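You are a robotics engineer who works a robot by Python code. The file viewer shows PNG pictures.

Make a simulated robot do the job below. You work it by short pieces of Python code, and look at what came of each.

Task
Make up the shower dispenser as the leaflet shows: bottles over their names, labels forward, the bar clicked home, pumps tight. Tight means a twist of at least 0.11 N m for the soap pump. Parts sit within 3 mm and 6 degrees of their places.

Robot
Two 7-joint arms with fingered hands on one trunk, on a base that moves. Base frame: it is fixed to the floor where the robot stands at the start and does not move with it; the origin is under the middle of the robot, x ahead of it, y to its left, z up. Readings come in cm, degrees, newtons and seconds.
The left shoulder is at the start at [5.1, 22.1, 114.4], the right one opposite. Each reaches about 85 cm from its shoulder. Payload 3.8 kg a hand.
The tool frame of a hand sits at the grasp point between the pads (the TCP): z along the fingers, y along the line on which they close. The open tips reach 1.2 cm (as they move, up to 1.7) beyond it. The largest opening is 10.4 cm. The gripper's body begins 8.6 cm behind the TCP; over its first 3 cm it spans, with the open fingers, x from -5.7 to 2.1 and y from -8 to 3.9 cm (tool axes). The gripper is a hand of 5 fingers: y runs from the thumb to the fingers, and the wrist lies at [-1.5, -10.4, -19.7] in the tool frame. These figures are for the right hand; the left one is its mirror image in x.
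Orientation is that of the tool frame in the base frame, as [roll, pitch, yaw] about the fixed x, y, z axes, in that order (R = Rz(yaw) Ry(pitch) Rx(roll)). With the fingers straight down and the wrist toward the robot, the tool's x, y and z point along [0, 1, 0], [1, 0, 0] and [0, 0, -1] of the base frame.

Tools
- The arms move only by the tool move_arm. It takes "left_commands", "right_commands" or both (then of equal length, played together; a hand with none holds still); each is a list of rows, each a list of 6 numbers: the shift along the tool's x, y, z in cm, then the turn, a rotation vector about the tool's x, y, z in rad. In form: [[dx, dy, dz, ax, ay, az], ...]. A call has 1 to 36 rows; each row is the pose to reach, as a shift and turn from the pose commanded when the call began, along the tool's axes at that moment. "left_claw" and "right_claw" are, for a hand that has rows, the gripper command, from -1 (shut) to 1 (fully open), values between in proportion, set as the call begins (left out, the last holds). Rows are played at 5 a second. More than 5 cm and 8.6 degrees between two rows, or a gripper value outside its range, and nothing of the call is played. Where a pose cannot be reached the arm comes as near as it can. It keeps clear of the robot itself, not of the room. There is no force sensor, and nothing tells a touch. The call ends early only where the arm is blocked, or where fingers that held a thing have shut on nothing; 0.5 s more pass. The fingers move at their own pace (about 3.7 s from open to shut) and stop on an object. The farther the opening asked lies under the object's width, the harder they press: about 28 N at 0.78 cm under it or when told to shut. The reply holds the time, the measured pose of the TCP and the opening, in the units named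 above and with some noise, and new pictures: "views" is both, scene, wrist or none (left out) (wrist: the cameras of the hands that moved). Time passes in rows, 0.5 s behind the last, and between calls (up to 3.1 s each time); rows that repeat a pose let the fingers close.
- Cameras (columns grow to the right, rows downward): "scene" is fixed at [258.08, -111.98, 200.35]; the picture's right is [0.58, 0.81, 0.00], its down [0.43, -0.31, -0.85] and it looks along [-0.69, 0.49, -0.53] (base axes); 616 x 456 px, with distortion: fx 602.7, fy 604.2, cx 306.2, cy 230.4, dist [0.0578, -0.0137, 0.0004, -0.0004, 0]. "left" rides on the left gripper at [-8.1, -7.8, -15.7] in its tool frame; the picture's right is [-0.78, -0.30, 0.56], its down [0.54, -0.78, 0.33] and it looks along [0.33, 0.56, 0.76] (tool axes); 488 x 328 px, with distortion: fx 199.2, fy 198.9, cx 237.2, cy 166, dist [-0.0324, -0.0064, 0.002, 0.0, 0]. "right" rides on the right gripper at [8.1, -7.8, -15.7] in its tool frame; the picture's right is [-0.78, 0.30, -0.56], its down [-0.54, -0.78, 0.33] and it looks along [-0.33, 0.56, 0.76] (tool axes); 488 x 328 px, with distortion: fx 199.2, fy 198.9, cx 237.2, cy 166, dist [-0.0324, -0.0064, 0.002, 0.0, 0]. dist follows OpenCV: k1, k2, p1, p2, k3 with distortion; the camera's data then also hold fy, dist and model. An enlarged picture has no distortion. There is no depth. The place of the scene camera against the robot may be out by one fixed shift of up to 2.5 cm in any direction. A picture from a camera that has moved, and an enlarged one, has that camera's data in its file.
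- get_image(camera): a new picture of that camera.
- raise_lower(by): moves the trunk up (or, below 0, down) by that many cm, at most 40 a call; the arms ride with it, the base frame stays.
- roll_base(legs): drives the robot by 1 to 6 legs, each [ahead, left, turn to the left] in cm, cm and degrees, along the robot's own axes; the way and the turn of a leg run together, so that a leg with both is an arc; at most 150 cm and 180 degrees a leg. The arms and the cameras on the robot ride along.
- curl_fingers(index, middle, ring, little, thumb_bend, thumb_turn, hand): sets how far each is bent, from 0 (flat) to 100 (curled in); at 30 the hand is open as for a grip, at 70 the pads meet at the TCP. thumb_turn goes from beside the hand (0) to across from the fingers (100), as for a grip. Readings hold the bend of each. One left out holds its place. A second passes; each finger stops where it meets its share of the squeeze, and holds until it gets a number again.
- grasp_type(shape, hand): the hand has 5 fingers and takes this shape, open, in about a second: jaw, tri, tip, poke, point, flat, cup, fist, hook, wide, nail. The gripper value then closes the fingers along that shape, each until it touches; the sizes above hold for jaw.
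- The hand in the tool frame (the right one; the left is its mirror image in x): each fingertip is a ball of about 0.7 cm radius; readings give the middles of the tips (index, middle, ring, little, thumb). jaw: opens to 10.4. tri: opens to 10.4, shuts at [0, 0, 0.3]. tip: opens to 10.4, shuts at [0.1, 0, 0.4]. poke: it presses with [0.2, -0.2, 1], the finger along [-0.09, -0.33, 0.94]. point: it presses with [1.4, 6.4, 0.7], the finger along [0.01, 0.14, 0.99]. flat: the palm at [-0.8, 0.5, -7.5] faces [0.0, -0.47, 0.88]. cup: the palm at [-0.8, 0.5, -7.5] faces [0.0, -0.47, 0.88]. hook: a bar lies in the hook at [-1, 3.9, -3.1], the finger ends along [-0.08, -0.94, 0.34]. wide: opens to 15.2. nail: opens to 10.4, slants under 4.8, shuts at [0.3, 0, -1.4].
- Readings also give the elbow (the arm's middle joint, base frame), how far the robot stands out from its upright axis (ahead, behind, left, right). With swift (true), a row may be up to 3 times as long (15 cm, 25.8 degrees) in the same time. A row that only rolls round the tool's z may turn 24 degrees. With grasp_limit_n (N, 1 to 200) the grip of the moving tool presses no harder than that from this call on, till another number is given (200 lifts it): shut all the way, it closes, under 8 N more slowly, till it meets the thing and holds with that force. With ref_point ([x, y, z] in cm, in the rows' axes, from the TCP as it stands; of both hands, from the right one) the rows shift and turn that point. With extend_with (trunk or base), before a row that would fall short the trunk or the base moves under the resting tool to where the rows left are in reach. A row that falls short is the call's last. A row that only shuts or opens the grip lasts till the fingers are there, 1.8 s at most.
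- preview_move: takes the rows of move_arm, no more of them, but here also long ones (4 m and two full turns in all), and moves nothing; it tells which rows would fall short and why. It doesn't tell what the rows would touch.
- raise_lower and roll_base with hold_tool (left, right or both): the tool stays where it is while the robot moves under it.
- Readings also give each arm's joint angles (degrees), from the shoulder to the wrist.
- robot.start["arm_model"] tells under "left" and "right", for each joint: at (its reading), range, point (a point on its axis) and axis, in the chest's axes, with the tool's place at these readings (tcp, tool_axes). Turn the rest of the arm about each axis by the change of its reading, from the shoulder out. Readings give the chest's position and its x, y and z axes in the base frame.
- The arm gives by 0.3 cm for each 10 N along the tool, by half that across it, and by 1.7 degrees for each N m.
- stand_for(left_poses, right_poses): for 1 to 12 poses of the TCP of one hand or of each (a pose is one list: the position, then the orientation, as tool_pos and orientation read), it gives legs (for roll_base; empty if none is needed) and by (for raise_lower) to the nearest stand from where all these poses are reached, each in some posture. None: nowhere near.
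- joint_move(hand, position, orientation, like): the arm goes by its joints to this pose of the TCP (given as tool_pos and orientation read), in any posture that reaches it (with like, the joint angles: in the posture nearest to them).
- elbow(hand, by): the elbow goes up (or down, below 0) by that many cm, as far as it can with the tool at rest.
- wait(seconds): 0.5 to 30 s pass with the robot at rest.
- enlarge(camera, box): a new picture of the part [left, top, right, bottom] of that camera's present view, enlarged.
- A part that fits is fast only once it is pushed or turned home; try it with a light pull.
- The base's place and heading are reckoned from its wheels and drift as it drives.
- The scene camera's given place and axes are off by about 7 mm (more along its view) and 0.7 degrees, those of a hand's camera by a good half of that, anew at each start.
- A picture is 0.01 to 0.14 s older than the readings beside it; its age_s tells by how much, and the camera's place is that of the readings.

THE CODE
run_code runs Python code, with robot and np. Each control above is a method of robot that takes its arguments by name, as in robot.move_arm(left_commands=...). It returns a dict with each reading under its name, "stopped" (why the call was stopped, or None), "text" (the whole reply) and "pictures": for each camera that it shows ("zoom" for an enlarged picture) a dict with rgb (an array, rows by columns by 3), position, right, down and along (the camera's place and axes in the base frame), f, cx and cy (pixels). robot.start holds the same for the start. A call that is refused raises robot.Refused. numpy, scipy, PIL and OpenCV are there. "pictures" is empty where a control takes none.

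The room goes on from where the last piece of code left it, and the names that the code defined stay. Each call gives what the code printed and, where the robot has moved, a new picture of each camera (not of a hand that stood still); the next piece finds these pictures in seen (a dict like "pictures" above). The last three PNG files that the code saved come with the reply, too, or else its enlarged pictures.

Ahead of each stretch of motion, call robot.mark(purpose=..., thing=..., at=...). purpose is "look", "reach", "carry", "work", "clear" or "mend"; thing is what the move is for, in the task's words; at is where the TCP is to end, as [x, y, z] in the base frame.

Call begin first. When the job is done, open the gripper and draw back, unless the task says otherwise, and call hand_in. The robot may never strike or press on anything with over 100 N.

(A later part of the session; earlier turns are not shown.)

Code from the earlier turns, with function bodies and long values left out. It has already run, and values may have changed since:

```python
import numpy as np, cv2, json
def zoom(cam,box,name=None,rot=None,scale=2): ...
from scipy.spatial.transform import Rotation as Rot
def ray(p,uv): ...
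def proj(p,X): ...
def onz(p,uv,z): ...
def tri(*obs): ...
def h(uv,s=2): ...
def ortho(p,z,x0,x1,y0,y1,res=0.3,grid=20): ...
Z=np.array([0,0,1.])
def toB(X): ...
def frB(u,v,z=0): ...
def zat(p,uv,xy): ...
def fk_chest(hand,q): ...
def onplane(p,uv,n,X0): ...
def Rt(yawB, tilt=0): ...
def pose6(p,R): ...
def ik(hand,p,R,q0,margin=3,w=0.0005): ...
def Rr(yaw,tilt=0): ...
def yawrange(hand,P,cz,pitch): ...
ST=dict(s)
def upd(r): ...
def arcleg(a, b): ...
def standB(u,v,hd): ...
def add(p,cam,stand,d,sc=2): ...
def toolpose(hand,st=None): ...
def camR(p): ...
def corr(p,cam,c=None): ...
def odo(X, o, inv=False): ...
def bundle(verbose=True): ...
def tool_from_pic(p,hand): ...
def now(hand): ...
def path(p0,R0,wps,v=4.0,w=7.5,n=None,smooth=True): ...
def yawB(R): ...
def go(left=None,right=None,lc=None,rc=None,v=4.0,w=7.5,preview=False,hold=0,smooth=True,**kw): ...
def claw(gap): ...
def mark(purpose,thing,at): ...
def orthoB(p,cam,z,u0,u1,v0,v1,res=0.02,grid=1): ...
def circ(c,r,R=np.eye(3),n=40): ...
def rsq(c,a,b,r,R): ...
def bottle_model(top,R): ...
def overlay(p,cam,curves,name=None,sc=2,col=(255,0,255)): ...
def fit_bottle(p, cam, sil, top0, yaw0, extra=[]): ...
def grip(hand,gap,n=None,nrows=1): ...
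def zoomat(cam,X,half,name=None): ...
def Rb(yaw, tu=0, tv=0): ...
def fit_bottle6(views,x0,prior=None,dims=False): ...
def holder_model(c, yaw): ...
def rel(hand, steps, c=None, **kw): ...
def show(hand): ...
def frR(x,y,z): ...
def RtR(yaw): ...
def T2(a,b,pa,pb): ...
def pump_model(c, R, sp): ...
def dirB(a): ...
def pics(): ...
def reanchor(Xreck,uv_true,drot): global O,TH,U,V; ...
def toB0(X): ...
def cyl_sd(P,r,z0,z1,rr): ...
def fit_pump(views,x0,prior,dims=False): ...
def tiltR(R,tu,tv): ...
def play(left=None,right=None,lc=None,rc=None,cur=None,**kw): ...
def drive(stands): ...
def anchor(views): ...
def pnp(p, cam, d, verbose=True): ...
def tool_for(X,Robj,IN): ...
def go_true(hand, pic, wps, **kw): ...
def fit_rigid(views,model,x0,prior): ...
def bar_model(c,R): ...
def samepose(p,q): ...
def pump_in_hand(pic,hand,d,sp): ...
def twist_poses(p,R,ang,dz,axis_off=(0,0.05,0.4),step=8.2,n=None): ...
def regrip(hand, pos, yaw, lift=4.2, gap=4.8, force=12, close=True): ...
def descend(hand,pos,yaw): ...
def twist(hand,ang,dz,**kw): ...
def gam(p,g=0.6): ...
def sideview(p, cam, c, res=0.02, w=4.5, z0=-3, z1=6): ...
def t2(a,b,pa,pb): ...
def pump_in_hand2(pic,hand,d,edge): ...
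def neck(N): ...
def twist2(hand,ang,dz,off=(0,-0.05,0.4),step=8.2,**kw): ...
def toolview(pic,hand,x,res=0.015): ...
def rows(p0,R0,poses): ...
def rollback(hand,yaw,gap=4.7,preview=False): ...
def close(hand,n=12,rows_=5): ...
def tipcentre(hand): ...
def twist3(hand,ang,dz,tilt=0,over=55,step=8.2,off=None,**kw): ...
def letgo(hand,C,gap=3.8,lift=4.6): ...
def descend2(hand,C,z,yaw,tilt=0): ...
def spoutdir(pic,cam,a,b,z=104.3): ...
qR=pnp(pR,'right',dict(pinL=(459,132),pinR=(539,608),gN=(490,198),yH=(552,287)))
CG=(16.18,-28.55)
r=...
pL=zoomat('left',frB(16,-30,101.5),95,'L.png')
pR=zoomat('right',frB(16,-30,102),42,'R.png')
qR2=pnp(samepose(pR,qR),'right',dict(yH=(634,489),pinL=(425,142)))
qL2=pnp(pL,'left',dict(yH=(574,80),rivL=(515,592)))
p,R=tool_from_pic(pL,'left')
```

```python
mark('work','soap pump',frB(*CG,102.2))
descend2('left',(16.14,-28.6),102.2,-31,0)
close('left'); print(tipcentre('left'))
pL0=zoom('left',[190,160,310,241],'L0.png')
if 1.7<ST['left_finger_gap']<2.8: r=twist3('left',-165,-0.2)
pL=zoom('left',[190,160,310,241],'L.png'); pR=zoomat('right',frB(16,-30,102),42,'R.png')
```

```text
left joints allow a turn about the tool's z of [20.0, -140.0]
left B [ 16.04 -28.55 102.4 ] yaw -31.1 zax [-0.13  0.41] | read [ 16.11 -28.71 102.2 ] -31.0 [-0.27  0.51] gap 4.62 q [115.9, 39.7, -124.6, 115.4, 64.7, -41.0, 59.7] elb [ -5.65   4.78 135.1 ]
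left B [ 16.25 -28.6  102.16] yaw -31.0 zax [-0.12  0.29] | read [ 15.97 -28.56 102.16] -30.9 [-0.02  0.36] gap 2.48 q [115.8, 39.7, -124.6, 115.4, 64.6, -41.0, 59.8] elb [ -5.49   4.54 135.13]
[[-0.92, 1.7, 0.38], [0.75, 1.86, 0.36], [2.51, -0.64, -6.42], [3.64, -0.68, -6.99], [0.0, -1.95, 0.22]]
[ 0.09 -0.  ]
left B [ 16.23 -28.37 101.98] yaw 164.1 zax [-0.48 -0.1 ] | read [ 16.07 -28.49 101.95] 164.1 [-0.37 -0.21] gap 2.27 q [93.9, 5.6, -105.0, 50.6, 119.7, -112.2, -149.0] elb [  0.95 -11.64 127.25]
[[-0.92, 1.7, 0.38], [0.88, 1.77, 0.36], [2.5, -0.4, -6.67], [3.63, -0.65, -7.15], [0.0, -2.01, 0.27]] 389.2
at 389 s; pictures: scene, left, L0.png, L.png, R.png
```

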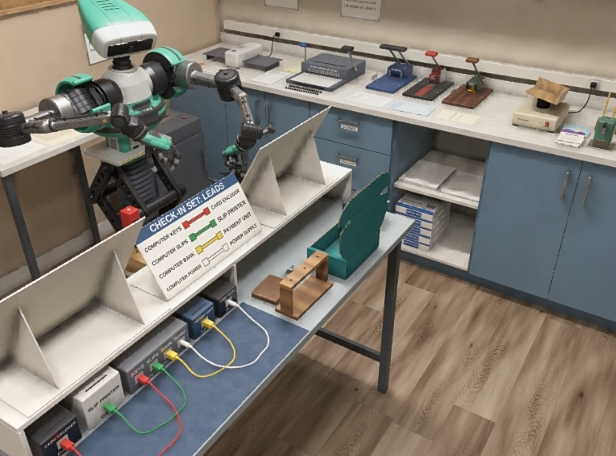

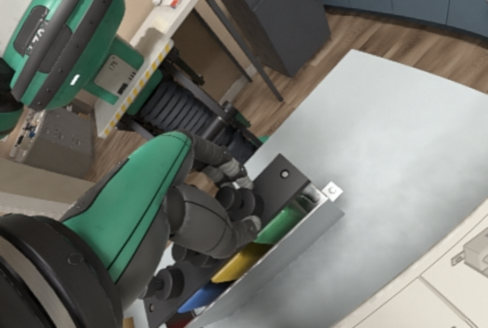

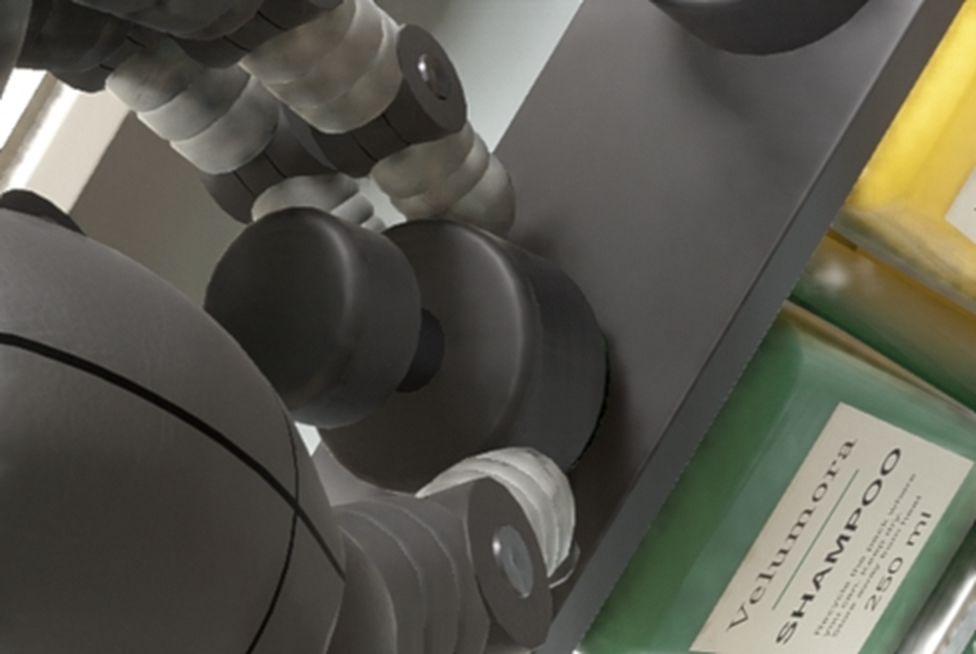

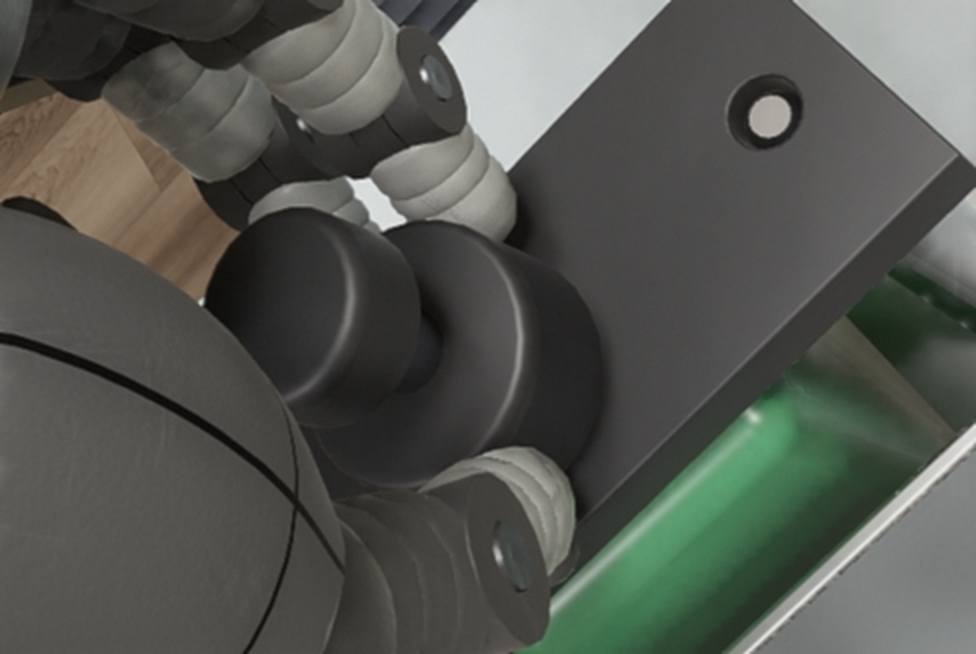

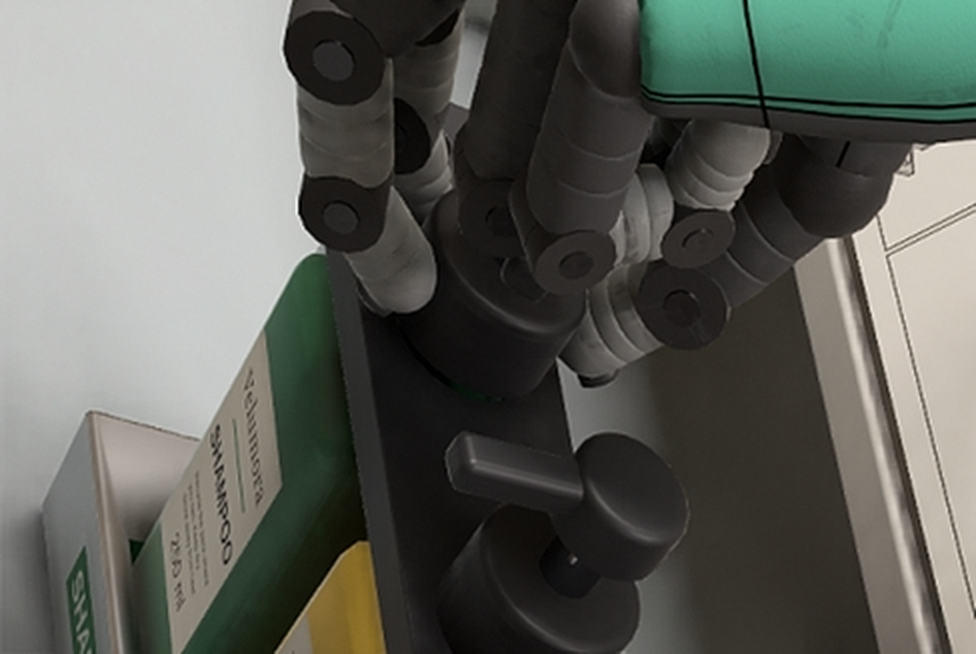

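```python
mark('work','soap pump',frB(*CG,102.0))
r=letgo('left',(16.16,-28.55),gap=4.3,lift=4.7)
if not r['stopped']: r=rollback('left',106,gap=4.3)
pL=zoomat('left',frB(16,-30,101.5),95,'L.png'); pR=zoomat('right',frB(16,-30,102),42,'R.png')
```

```text
left joints allow a turn about the tool's z of [30.0, -320.0]
left B [ 16.16 -28.58 106.45] yaw 164.2 zax [ 0.35 -0.28] | read [ 16.09 -28.69 106.51] 164.3 [ 0.33 -0.3 ] gap 4.35 q [97.4, 6.9, -101.6, 53.0, 120.6, -115.7, -146.1] elb [  1.13 -11.08 129.06]
left B [ 16.12 -28.53 106.67] yaw 106.1 zax [ 0.34 -0.19] | read [ 16.1  -28.72 106.6 ] 106.2 [ 0.3  -0.33] gap 4.36 q [111.5, 3.6, -118.2, 72.7, 109.4, -107.7, 167.0] elb [ -0.31 -12.8  135.09]
at 395 s; pictures: scene, left, L.png, R.png
```

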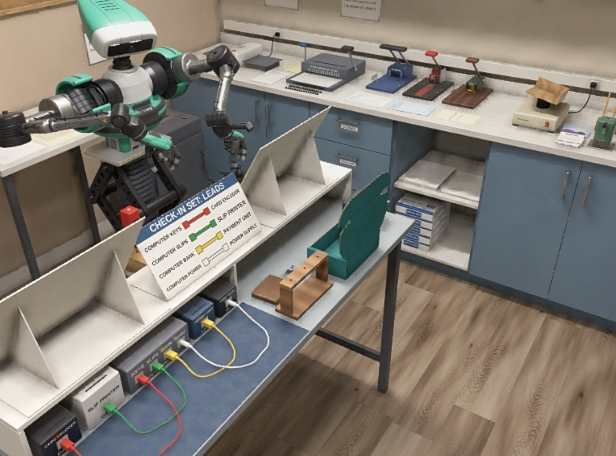

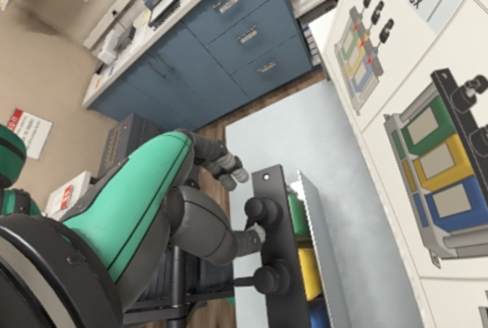

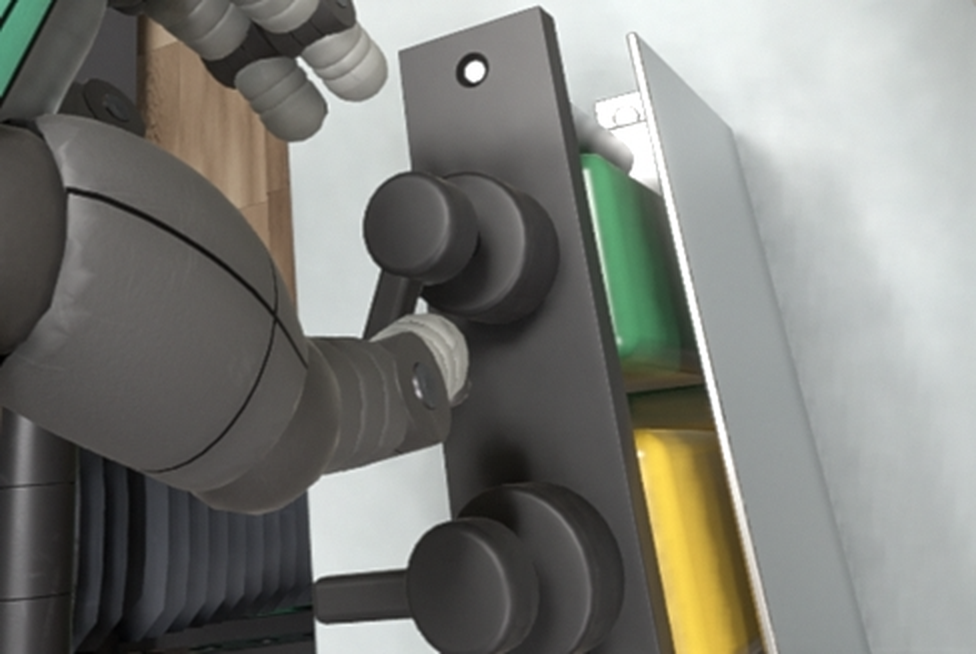

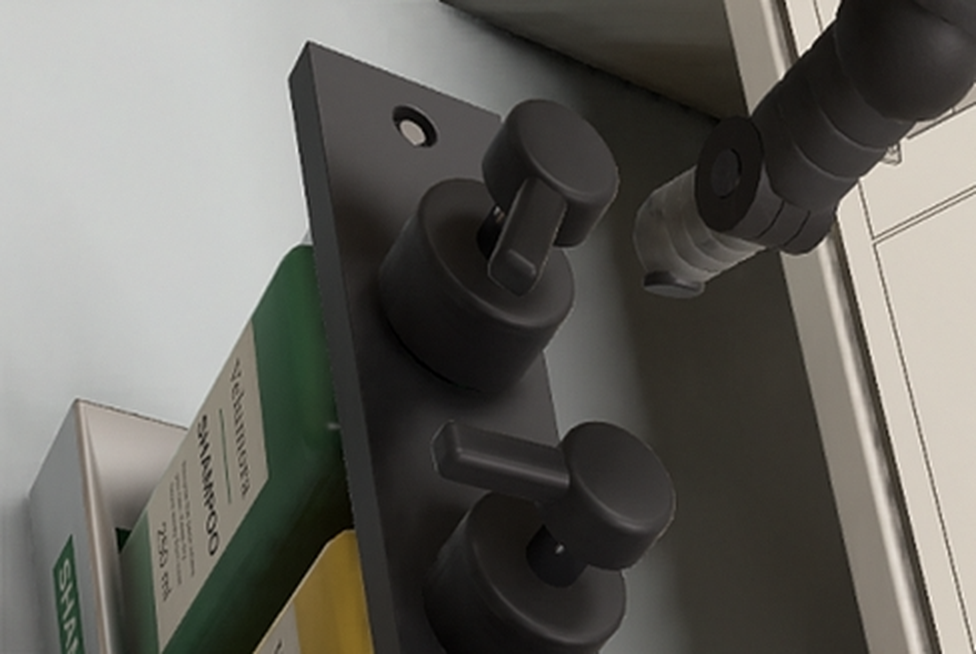

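```python
print('spout',spoutdir(pL,'left',(382,272),(364,335),104.6),spoutdir(pR,'right',(520,182),(489,260),104.6))
descend2('left',(16.14,-28.55),102.0,106,-4)
close('left'); print(tipcentre('left'))
pR0_=zoomat('right',frB(16,-30,102),42,'R0.png')
if 1.7<ST['left_finger_gap']<2.8:
    cc=tipcentre('left'); r=twist3('left',-170,-0.16,off=cc)
pL=zoom('left',[190,160,310,241],'L.png'); pR=zoomat('right',frB(16,-30,102),42,'R.png')
```

```text
spout -116.1484314952579 -115.69333140906934
left joints allow a turn about the tool's z of [150.0, -10.0]
left B [ 16.22 -28.51 101.85] yaw 105.9 zax [-1.09  3.72] | read [ 16.07 -28.69 101.91] 106.0 [-1.14  3.62] gap 4.36 q [105.7, -1.4, -122.4, 66.8, 107.7, -106.8, 166.1] elb [  0.19 -15.17 132.37]
left B [ 16.2  -28.52 101.82] yaw 105.9 zax [-1.07  3.67] | read [ 16.07 -28.71 101.88] 106.0 [-1.24  3.6 ] gap 2.38 q [105.6, -1.3, -122.4, 66.9, 107.6, -106.7, 166.2] elb [  0.19 -15.17 132.37]
[[-0.9, 1.83, 0.43], [0.8, 1.82, 0.39], [2.48, -0.55, -6.46], [3.64, -0.6, -6.95], [-0.16, -2.05, 0.26]]
[-0.05 -0.02]
left B [ 16.26 -28.46 101.8 ] yaw -64.1 zax [ 1.68 -3.17] | read [ 16.2  -28.65 101.88] -64.1 [ 1.84 -3.11] gap 2.29 q [106.8, 46.3, -117.6, 107.0, 101.9, -30.8, -10.2] elb [ -6.32   7.53 131.15]
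[[-0.9, 1.83, 0.43], [0.8, 1.82, 0.39], [2.57, -0.52, -6.45], [3.72, -0.47, -7.04], [0.06, -1.99, 0.35]] 403.2
at 403 s; pictures: scene, left, R0.png, L.png, R.png
```

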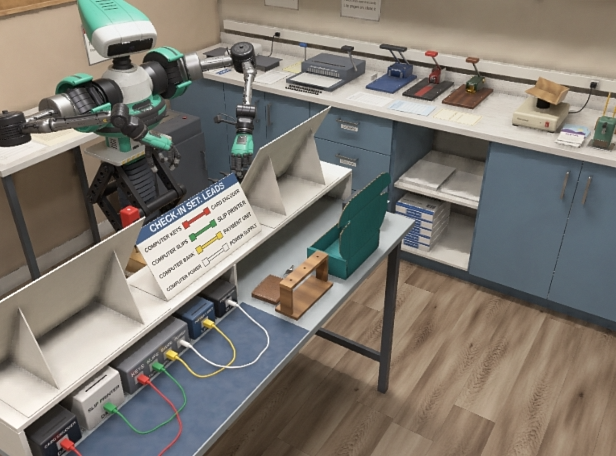

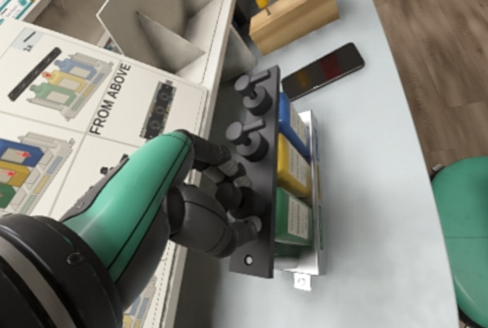

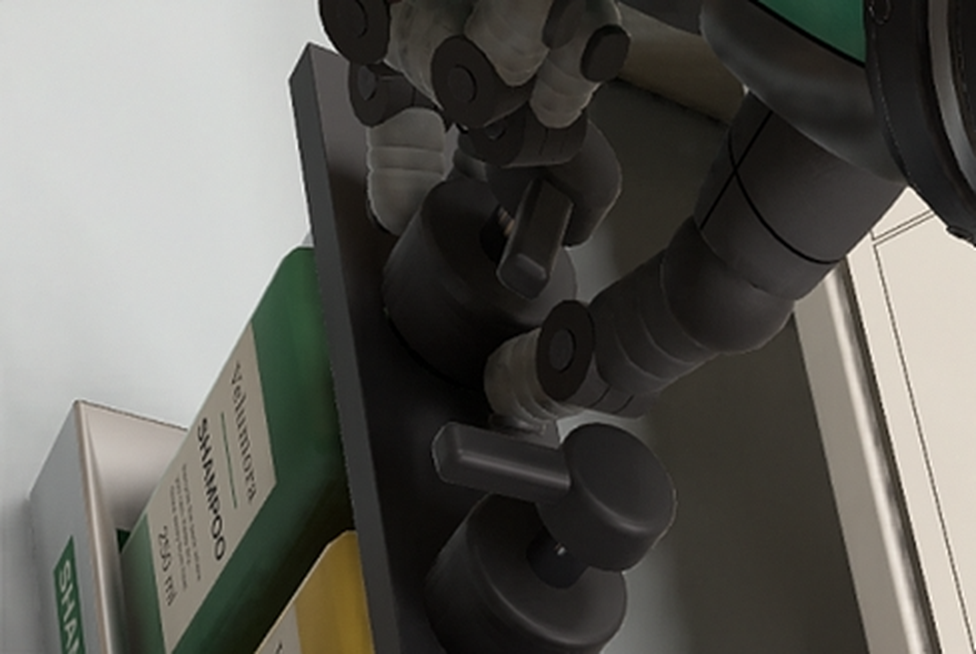

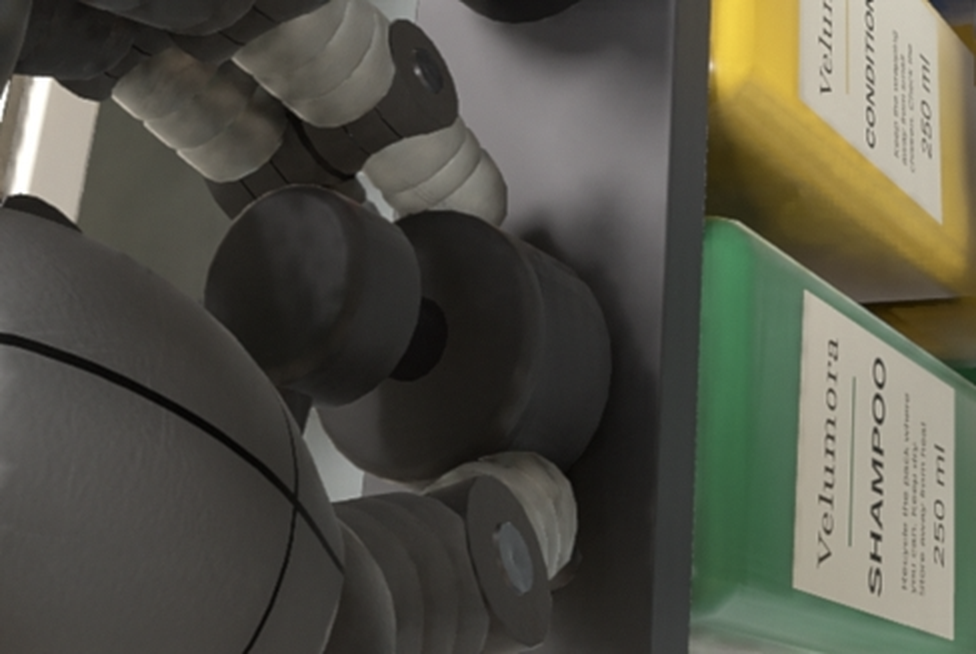

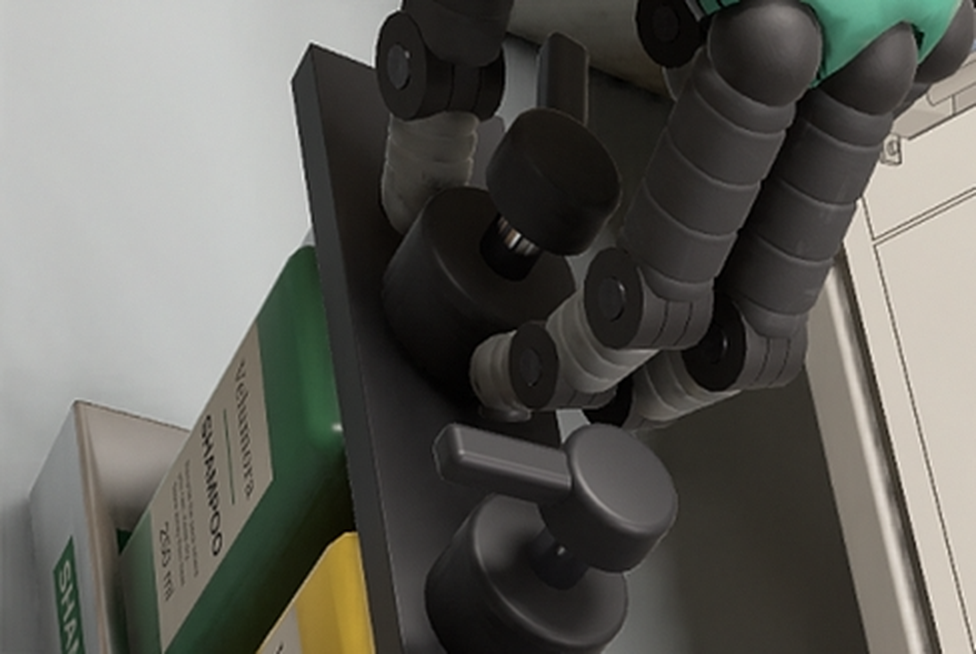

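```python
r=twist3('left',-133,-0.1,off=cc)
if r and not r['stopped']:
    mark('work','soap pump',frB(*CG,101.7))
    r=letgo('left',(16.16,-28.55),gap=4.4,lift=4.8)
    if not r['stopped']: r=rollback('left',66,gap=4.4)
pL=zoomat('left',frB(16,-30,101.5),95,'L.png'); pR=zoomat('right',frB(16,-30,102),42,'R.png')
```

```text
left B [ 16.24 -28.47 101.78] yaw 162.7 zax [-3.57  1.17] | read [ 16.15 -28.74 101.75] 162.8 [-3.75  1.06] gap 2.29 q [93.0, 0.7, -108.4, 42.5, 121.7, -115.5, -153.7] elb [  0.8  -14.72 126.36]
[[-0.88, 1.78, 0.34], [0.85, 1.73, 0.43], [2.57, -0.52, -6.45], [3.72, -0.47, -7.04], [0.06, -1.99, 0.35]] 407.3
left joints allow a turn about the tool's z of [30.0, -140.0]
left B [ 16.12 -28.64 106.52] yaw 162.7 zax [ 0.08 -0.3 ] | read [ 16.03 -28.77 106.6 ] 162.8 [ 0.1  -0.35] gap 4.38 q [99.5, 5.9, -106.2, 52.7, 124.0, -114.4, -148.7] elb [  0.69 -11.96 130.14]
left B [ 16.   -28.65 106.48] yaw 66.2 zax [ 0.3  -0.42] | read [ 16.   -28.76 106.57] 66.3 [ 0.21 -0.53] gap 4.35 q [118.4, 10.0, -120.0, 93.7, 93.1, -94.2, 142.7] elb [ -1.63  -9.66 138.84]
at 413 s; pictures: scene, left, L.png, R.png
```

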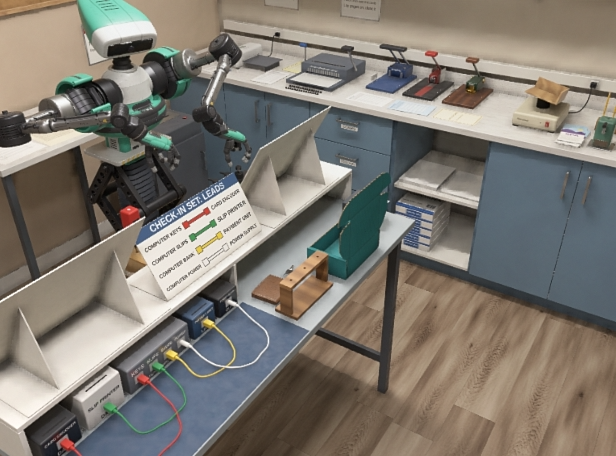

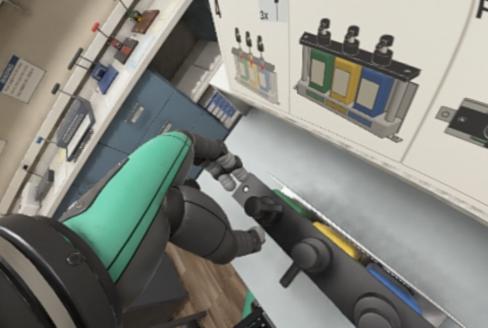

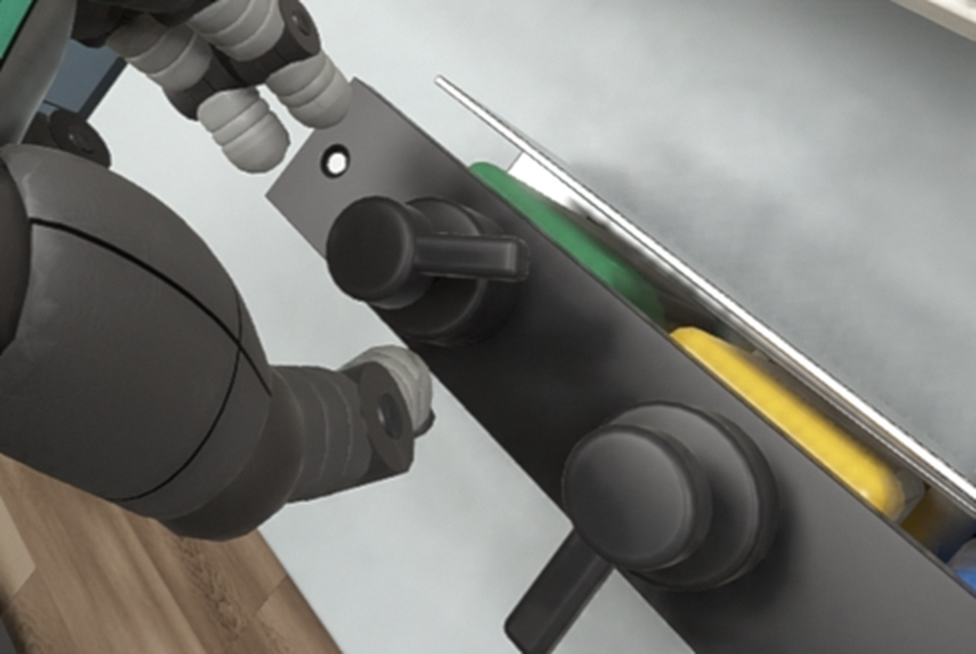

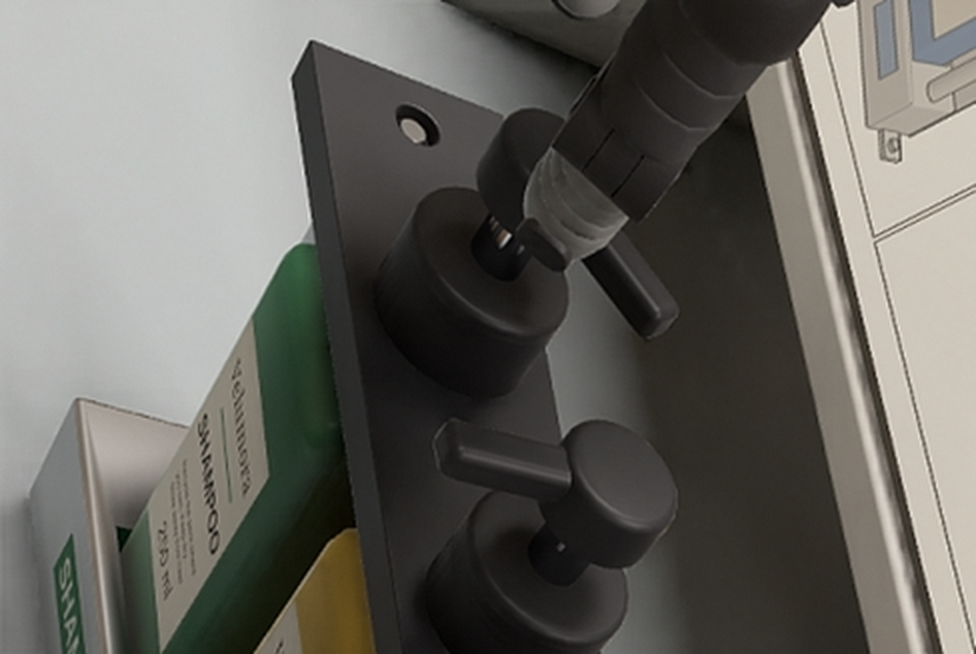

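```python
sd=spoutdir(pL,'left',(420,233),(512,237),104.5); print('spout',sd,spoutdir(pR,'right',(585,266),(642,336),104.5))
descend2('left',(16.13,-28.55),101.62,66,-3)
close('left',14); cc=tipcentre('left'); print(cc)
pLa=zoom('left',[190,160,310,241],'La.png')
if 1.7<ST['left_finger_gap']<2.8: r=twist3('left',-119,-0.1,off=cc)
pLb=zoom('left',[190,160,310,241],'Lb.png'); pR=zoomat('right',frB(16,-30,102),42,'R.png')
```

```text
spout -54.678375111616546 -51.507417990988195
left joints allow a turn about the tool's z of [110.0, -60.0]
left B [ 16.36 -28.46 101.72] yaw 65.8 zax [1.15 2.86] | read [ 16.06 -28.52 101.69] 65.8 [1.05 2.82] gap 4.35 q [111.1, 7.6, -121.0, 91.7, 86.5, -95.3, 145.6] elb [ -0.3  -10.38 135.24]
left B [ 16.33 -28.47 101.71] yaw 65.8 zax [1.18 2.8 ] | read [ 16.04 -28.54 101.69] 65.8 [1.01 2.73] gap 2.15 q [111.1, 7.6, -121.0, 91.7, 86.5, -95.2, 145.6] elb [ -0.3  -10.38 135.24]
[[-0.89, 1.79, 0.37], [1.0, 1.69, 0.45], [2.5, -0.67, -6.4], [3.58, -0.68, -6.91], [0.04, -2.08, 0.29]]
[-0.03 -0.05]
left B [ 16.3  -28.56 101.6 ] yaw -53.2 zax [ 1.72 -2.36] | read [ 16.21 -28.65 101.57] -53.1 [ 1.74 -2.32] gap 2.15 q [111.8, 44.2, -123.8, 110.7, 84.9, -27.9, 17.5] elb [ -6.2    6.7  133.31]
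[[-0.89, 1.79, 0.37], [0.79, 1.59, 0.46], [2.52, -0.44, -6.6], [3.76, -0.6, -7.04], [-0.39, -2.02, 0.2]] 419.7
at 420 s; pictures: scene, left, La.png, Lb.png, R.png
```

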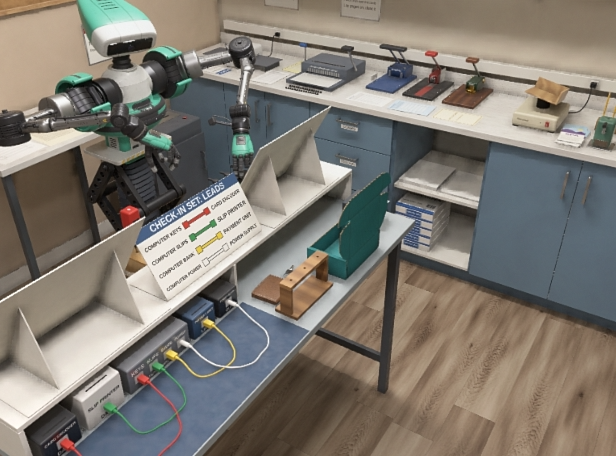

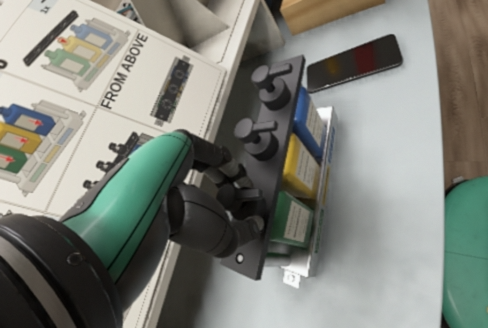

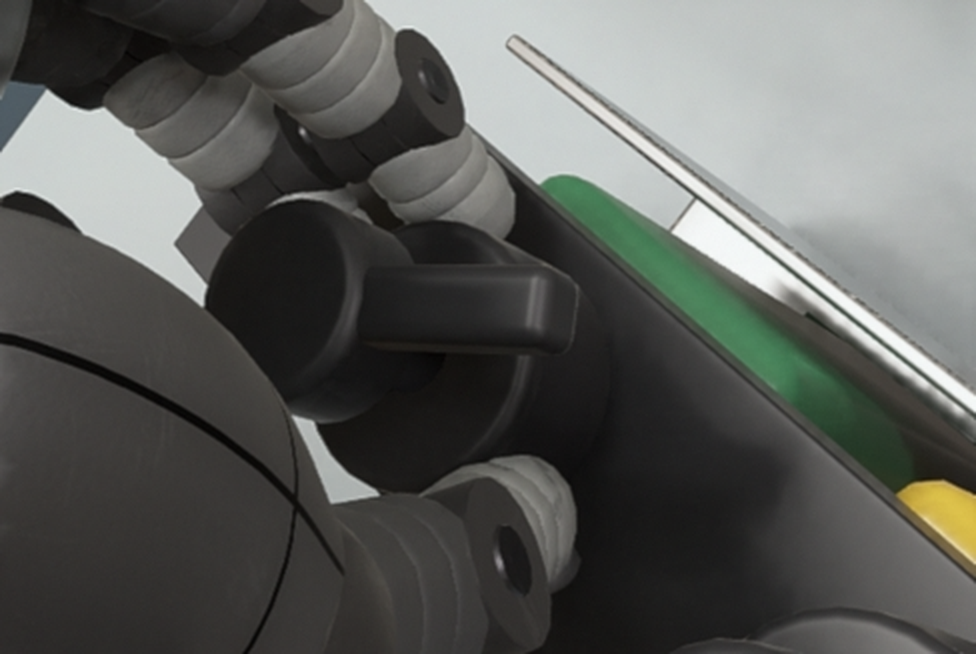

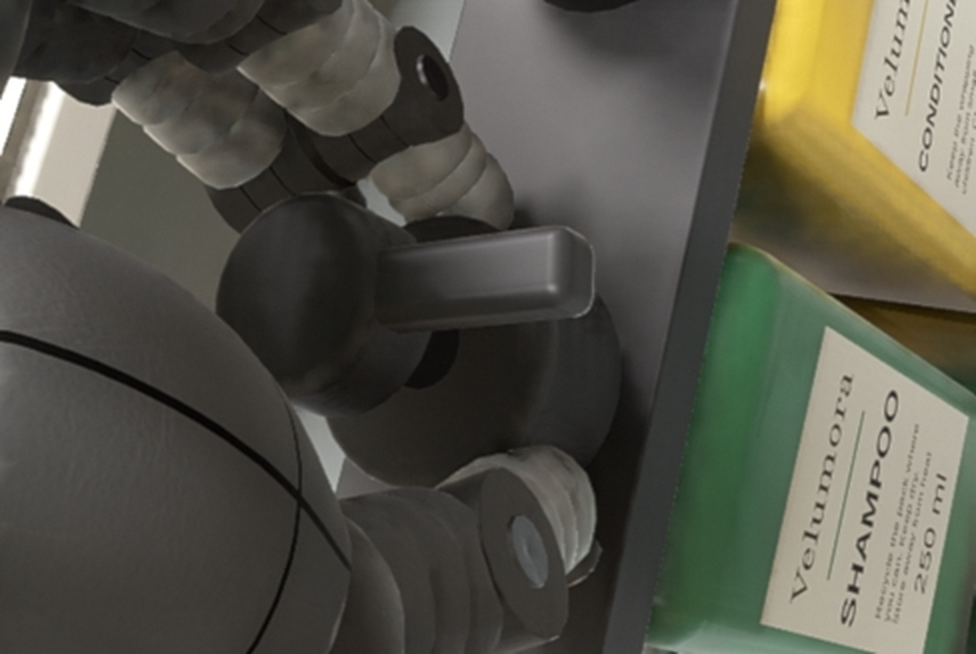

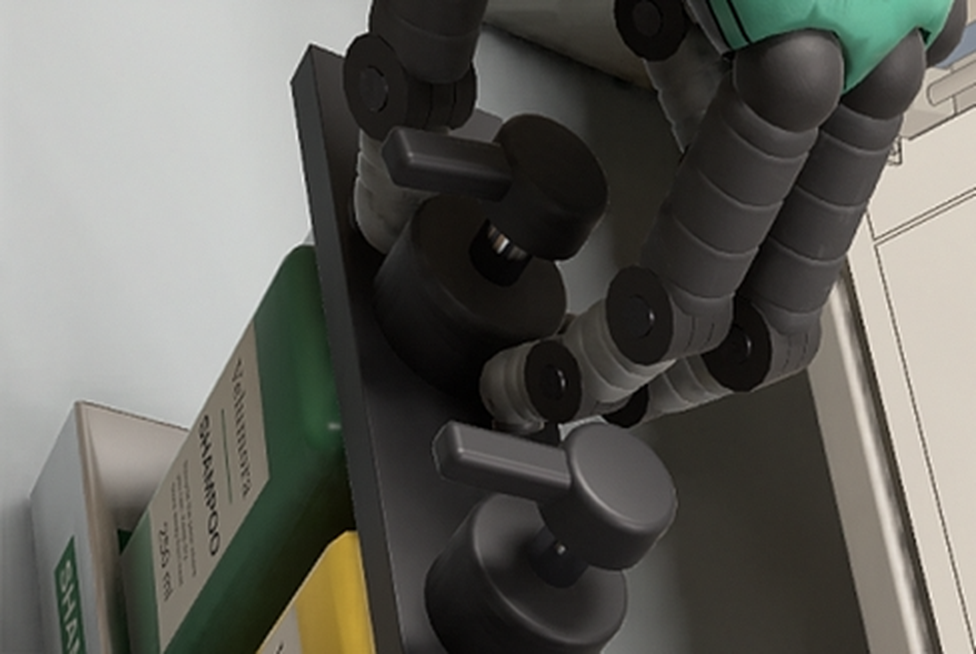

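```python
print('spout',spoutdir(pLb,'left',(400,332),(560,319),104.3),spoutdir(pR,'right',(498,144),(400,127),104.3))
r=twist3('left',-17,0,step=4,off=(-0.08,-0.05),left_claw=-1.0,grasp_limit_n=17)
pLc=zoom('left',[190,160,310,241],'Lc.png'); pR=zoomat('right',frB(16,-30,102),42,'R.png')
```

```text
spout -168.75096464563302 -167.47369848190675
left B [ 16.13 -28.55 101.58] yaw -69.5 zax [ 0.88 -2.84] | read [ 16.2  -28.7  101.56] -69.6 [ 0.82 -2.79] gap 1.98 q [102.9, 45.7, -113.8, 103.6, 108.6, -34.5, -22.1] elb [ -5.9    7.27 130.29]
[[-0.95, 1.78, 0.48], [0.91, 1.59, 0.39], [2.52, -0.44, -6.6], [3.76, -0.6, -7.04], [-0.18, -2.03, 0.27]] 421.7
at 422 s; pictures: scene, left, Lc.png, R.png
```

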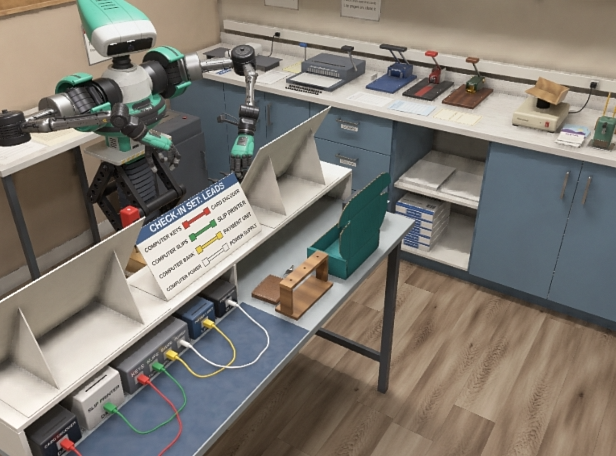

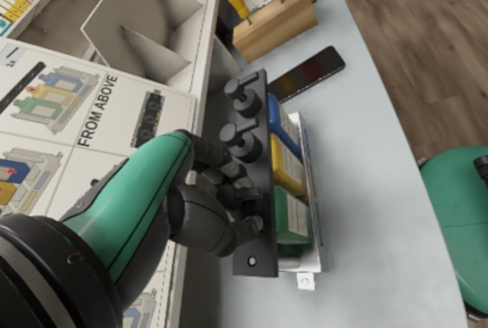

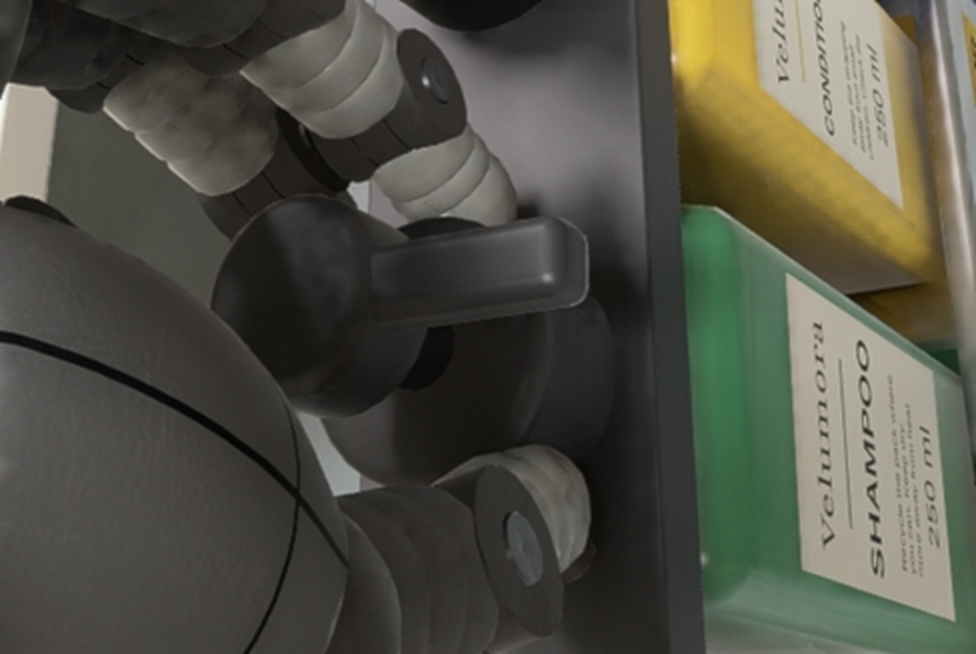

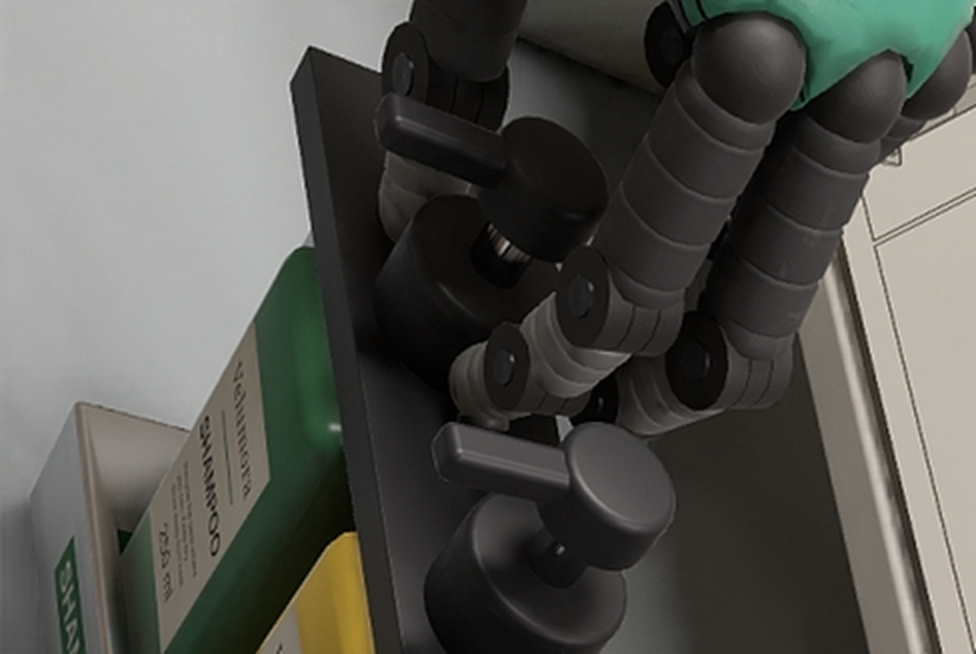

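```python
print('spout',spoutdir(pLc,'left',(395,329),(560,308),104.3),spoutdir(pR,'right',(498,134),(393,93),104.3))
def meanpose(hand,n=8):
    ps=[now(hand) for i in range(n)]; return np.mean([a for a,b in ps],0),Rot.from_matrix([b for a,b in ps]).mean().as_matrix(),np.std([yawB(b) for a,b in ps])
m0=meanpose('left')
mark('clear','soap pump',frB(8,-14,114))
r=upd(robot.move_arm(left_commands=[[0.]*6],left_claw=claw(3.8))); show('left')
m1=meanpose('left')
print('spring back deg',np.degrees(Rot.from_matrix(m1[1]@m0[1].T).as_rotvec()),m1[0]-m0[0],m0[2],m1[2])
pLd=zoom('left',[190,160,310,241],'Ld.png'); pR=zoomat('right',frB(16,-30,102),42,'R.png')
```

```text
spout 177.11405351029876 178.69069338508208
left B [ 16.08 -28.57 101.54] yaw -70.1 zax [ 0.85 -2.77] | read [ 16.11 -28.71 101.48] -70.1 [ 0.86 -2.67] gap 4.09 q [102.7, 45.6, -113.6, 103.5, 108.8, -34.7, -22.6] elb [ -5.67   7.43 129.99]
spring back deg [ 0.08  0.02 -0.61] [-0.04 -0.03 -0.04] 0.0 0.0
at 423 s; pictures: scene, left, Ld.png, R.png
```

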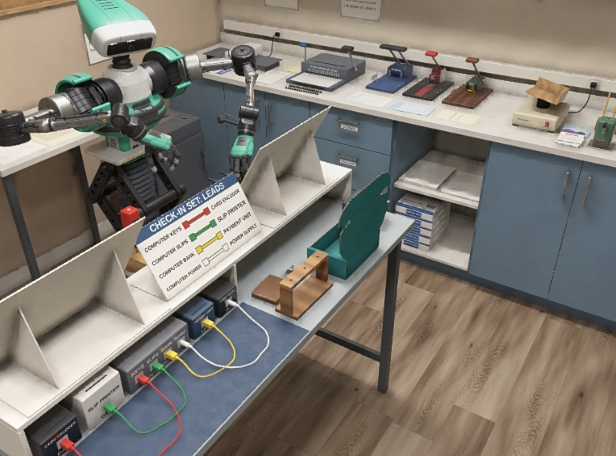

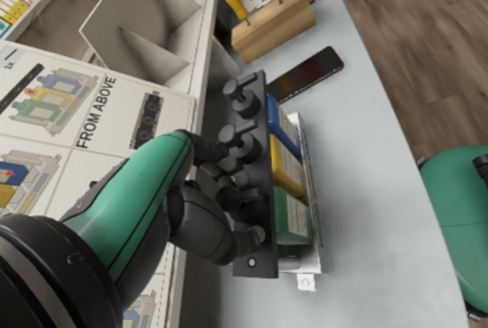

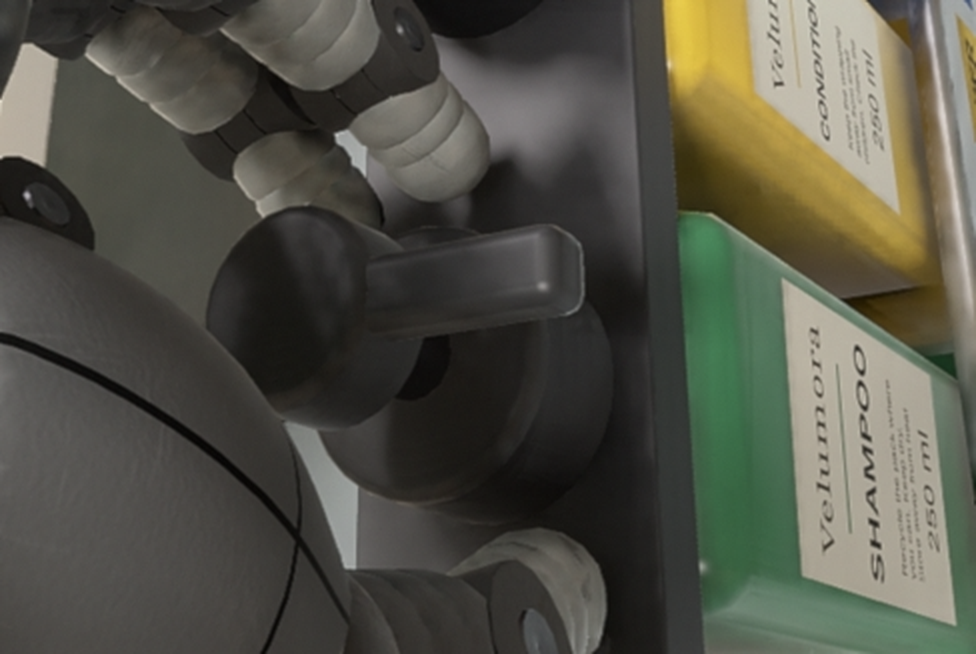

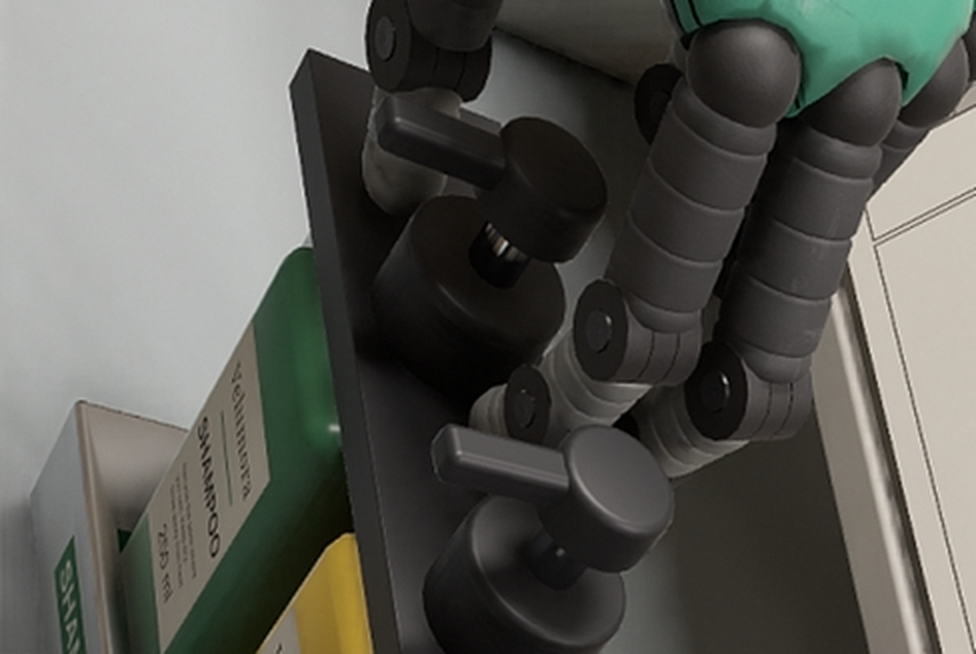

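```python
p,R=now('left'); y0=yawB(R)
mark('clear','soap pump',frB(6,-16,115))
r=play(left=[(p+0.7*Z,R),(p+2.6*Z,Rt(y0,-1.5)),(p+5.2*Z,Rt(y0))])
if not r['stopped']:
    p,R=now('left'); ps=path(p,R,[(frB(14.5,-26.5,110),Rt(-67)),(frB(6,-16,115),Rt(-58))])
    r=upd(robot.move_arm(left_commands=rows(p,R,ps),right_commands=[[0.]*6]*len(ps),left_claw=1.0,right_claw=1.0)); show('left'); show('right')
pL=zoomat('left',frB(15.84,-35.13,96),115,'L.png'); pR=zoomat('right',frB(15.84,-35.13,96),115,'R.png')
```

```text
left joints allow a turn about the tool's z of [150.0, -200.0]
left B [ 16.21 -28.58 106.68] yaw -70.0 zax [0.36 0.16] | read [ 16.33 -28.6  106.68] -70.1 [0.5  0.08] gap 3.73 q [110.1, 44.9, -112.6, 104.0, 111.8, -42.1, -19.7] elb [ -6.11   6.76 133.18]
left B [  6.03 -16.01 114.84] yaw -58.0 zax [-0.17 -0.07] | read [  5.95 -15.91 115.01] -57.9 [ 0.05 -0.08] gap 9.6 q [127.2, 80.9, -111.9, 130.5, 107.8, -59.6, -8.6] elb [-21.1   16.71 130.39]
right B [  7.83 -57.18 113.93] yaw 55.2 zax [ 0.29 -0.14] | read [  8.05 -57.25 114.06] 55.2 [ 0.25 -0.17] gap 9.69 q [129.7, 83.0, -117.4, 122.9, 110.4, -60.7, -19.6] elb [-24.34 -84.52 130.  ]
at 427 s; pictures: scene, right, left, L.png, R.png
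```

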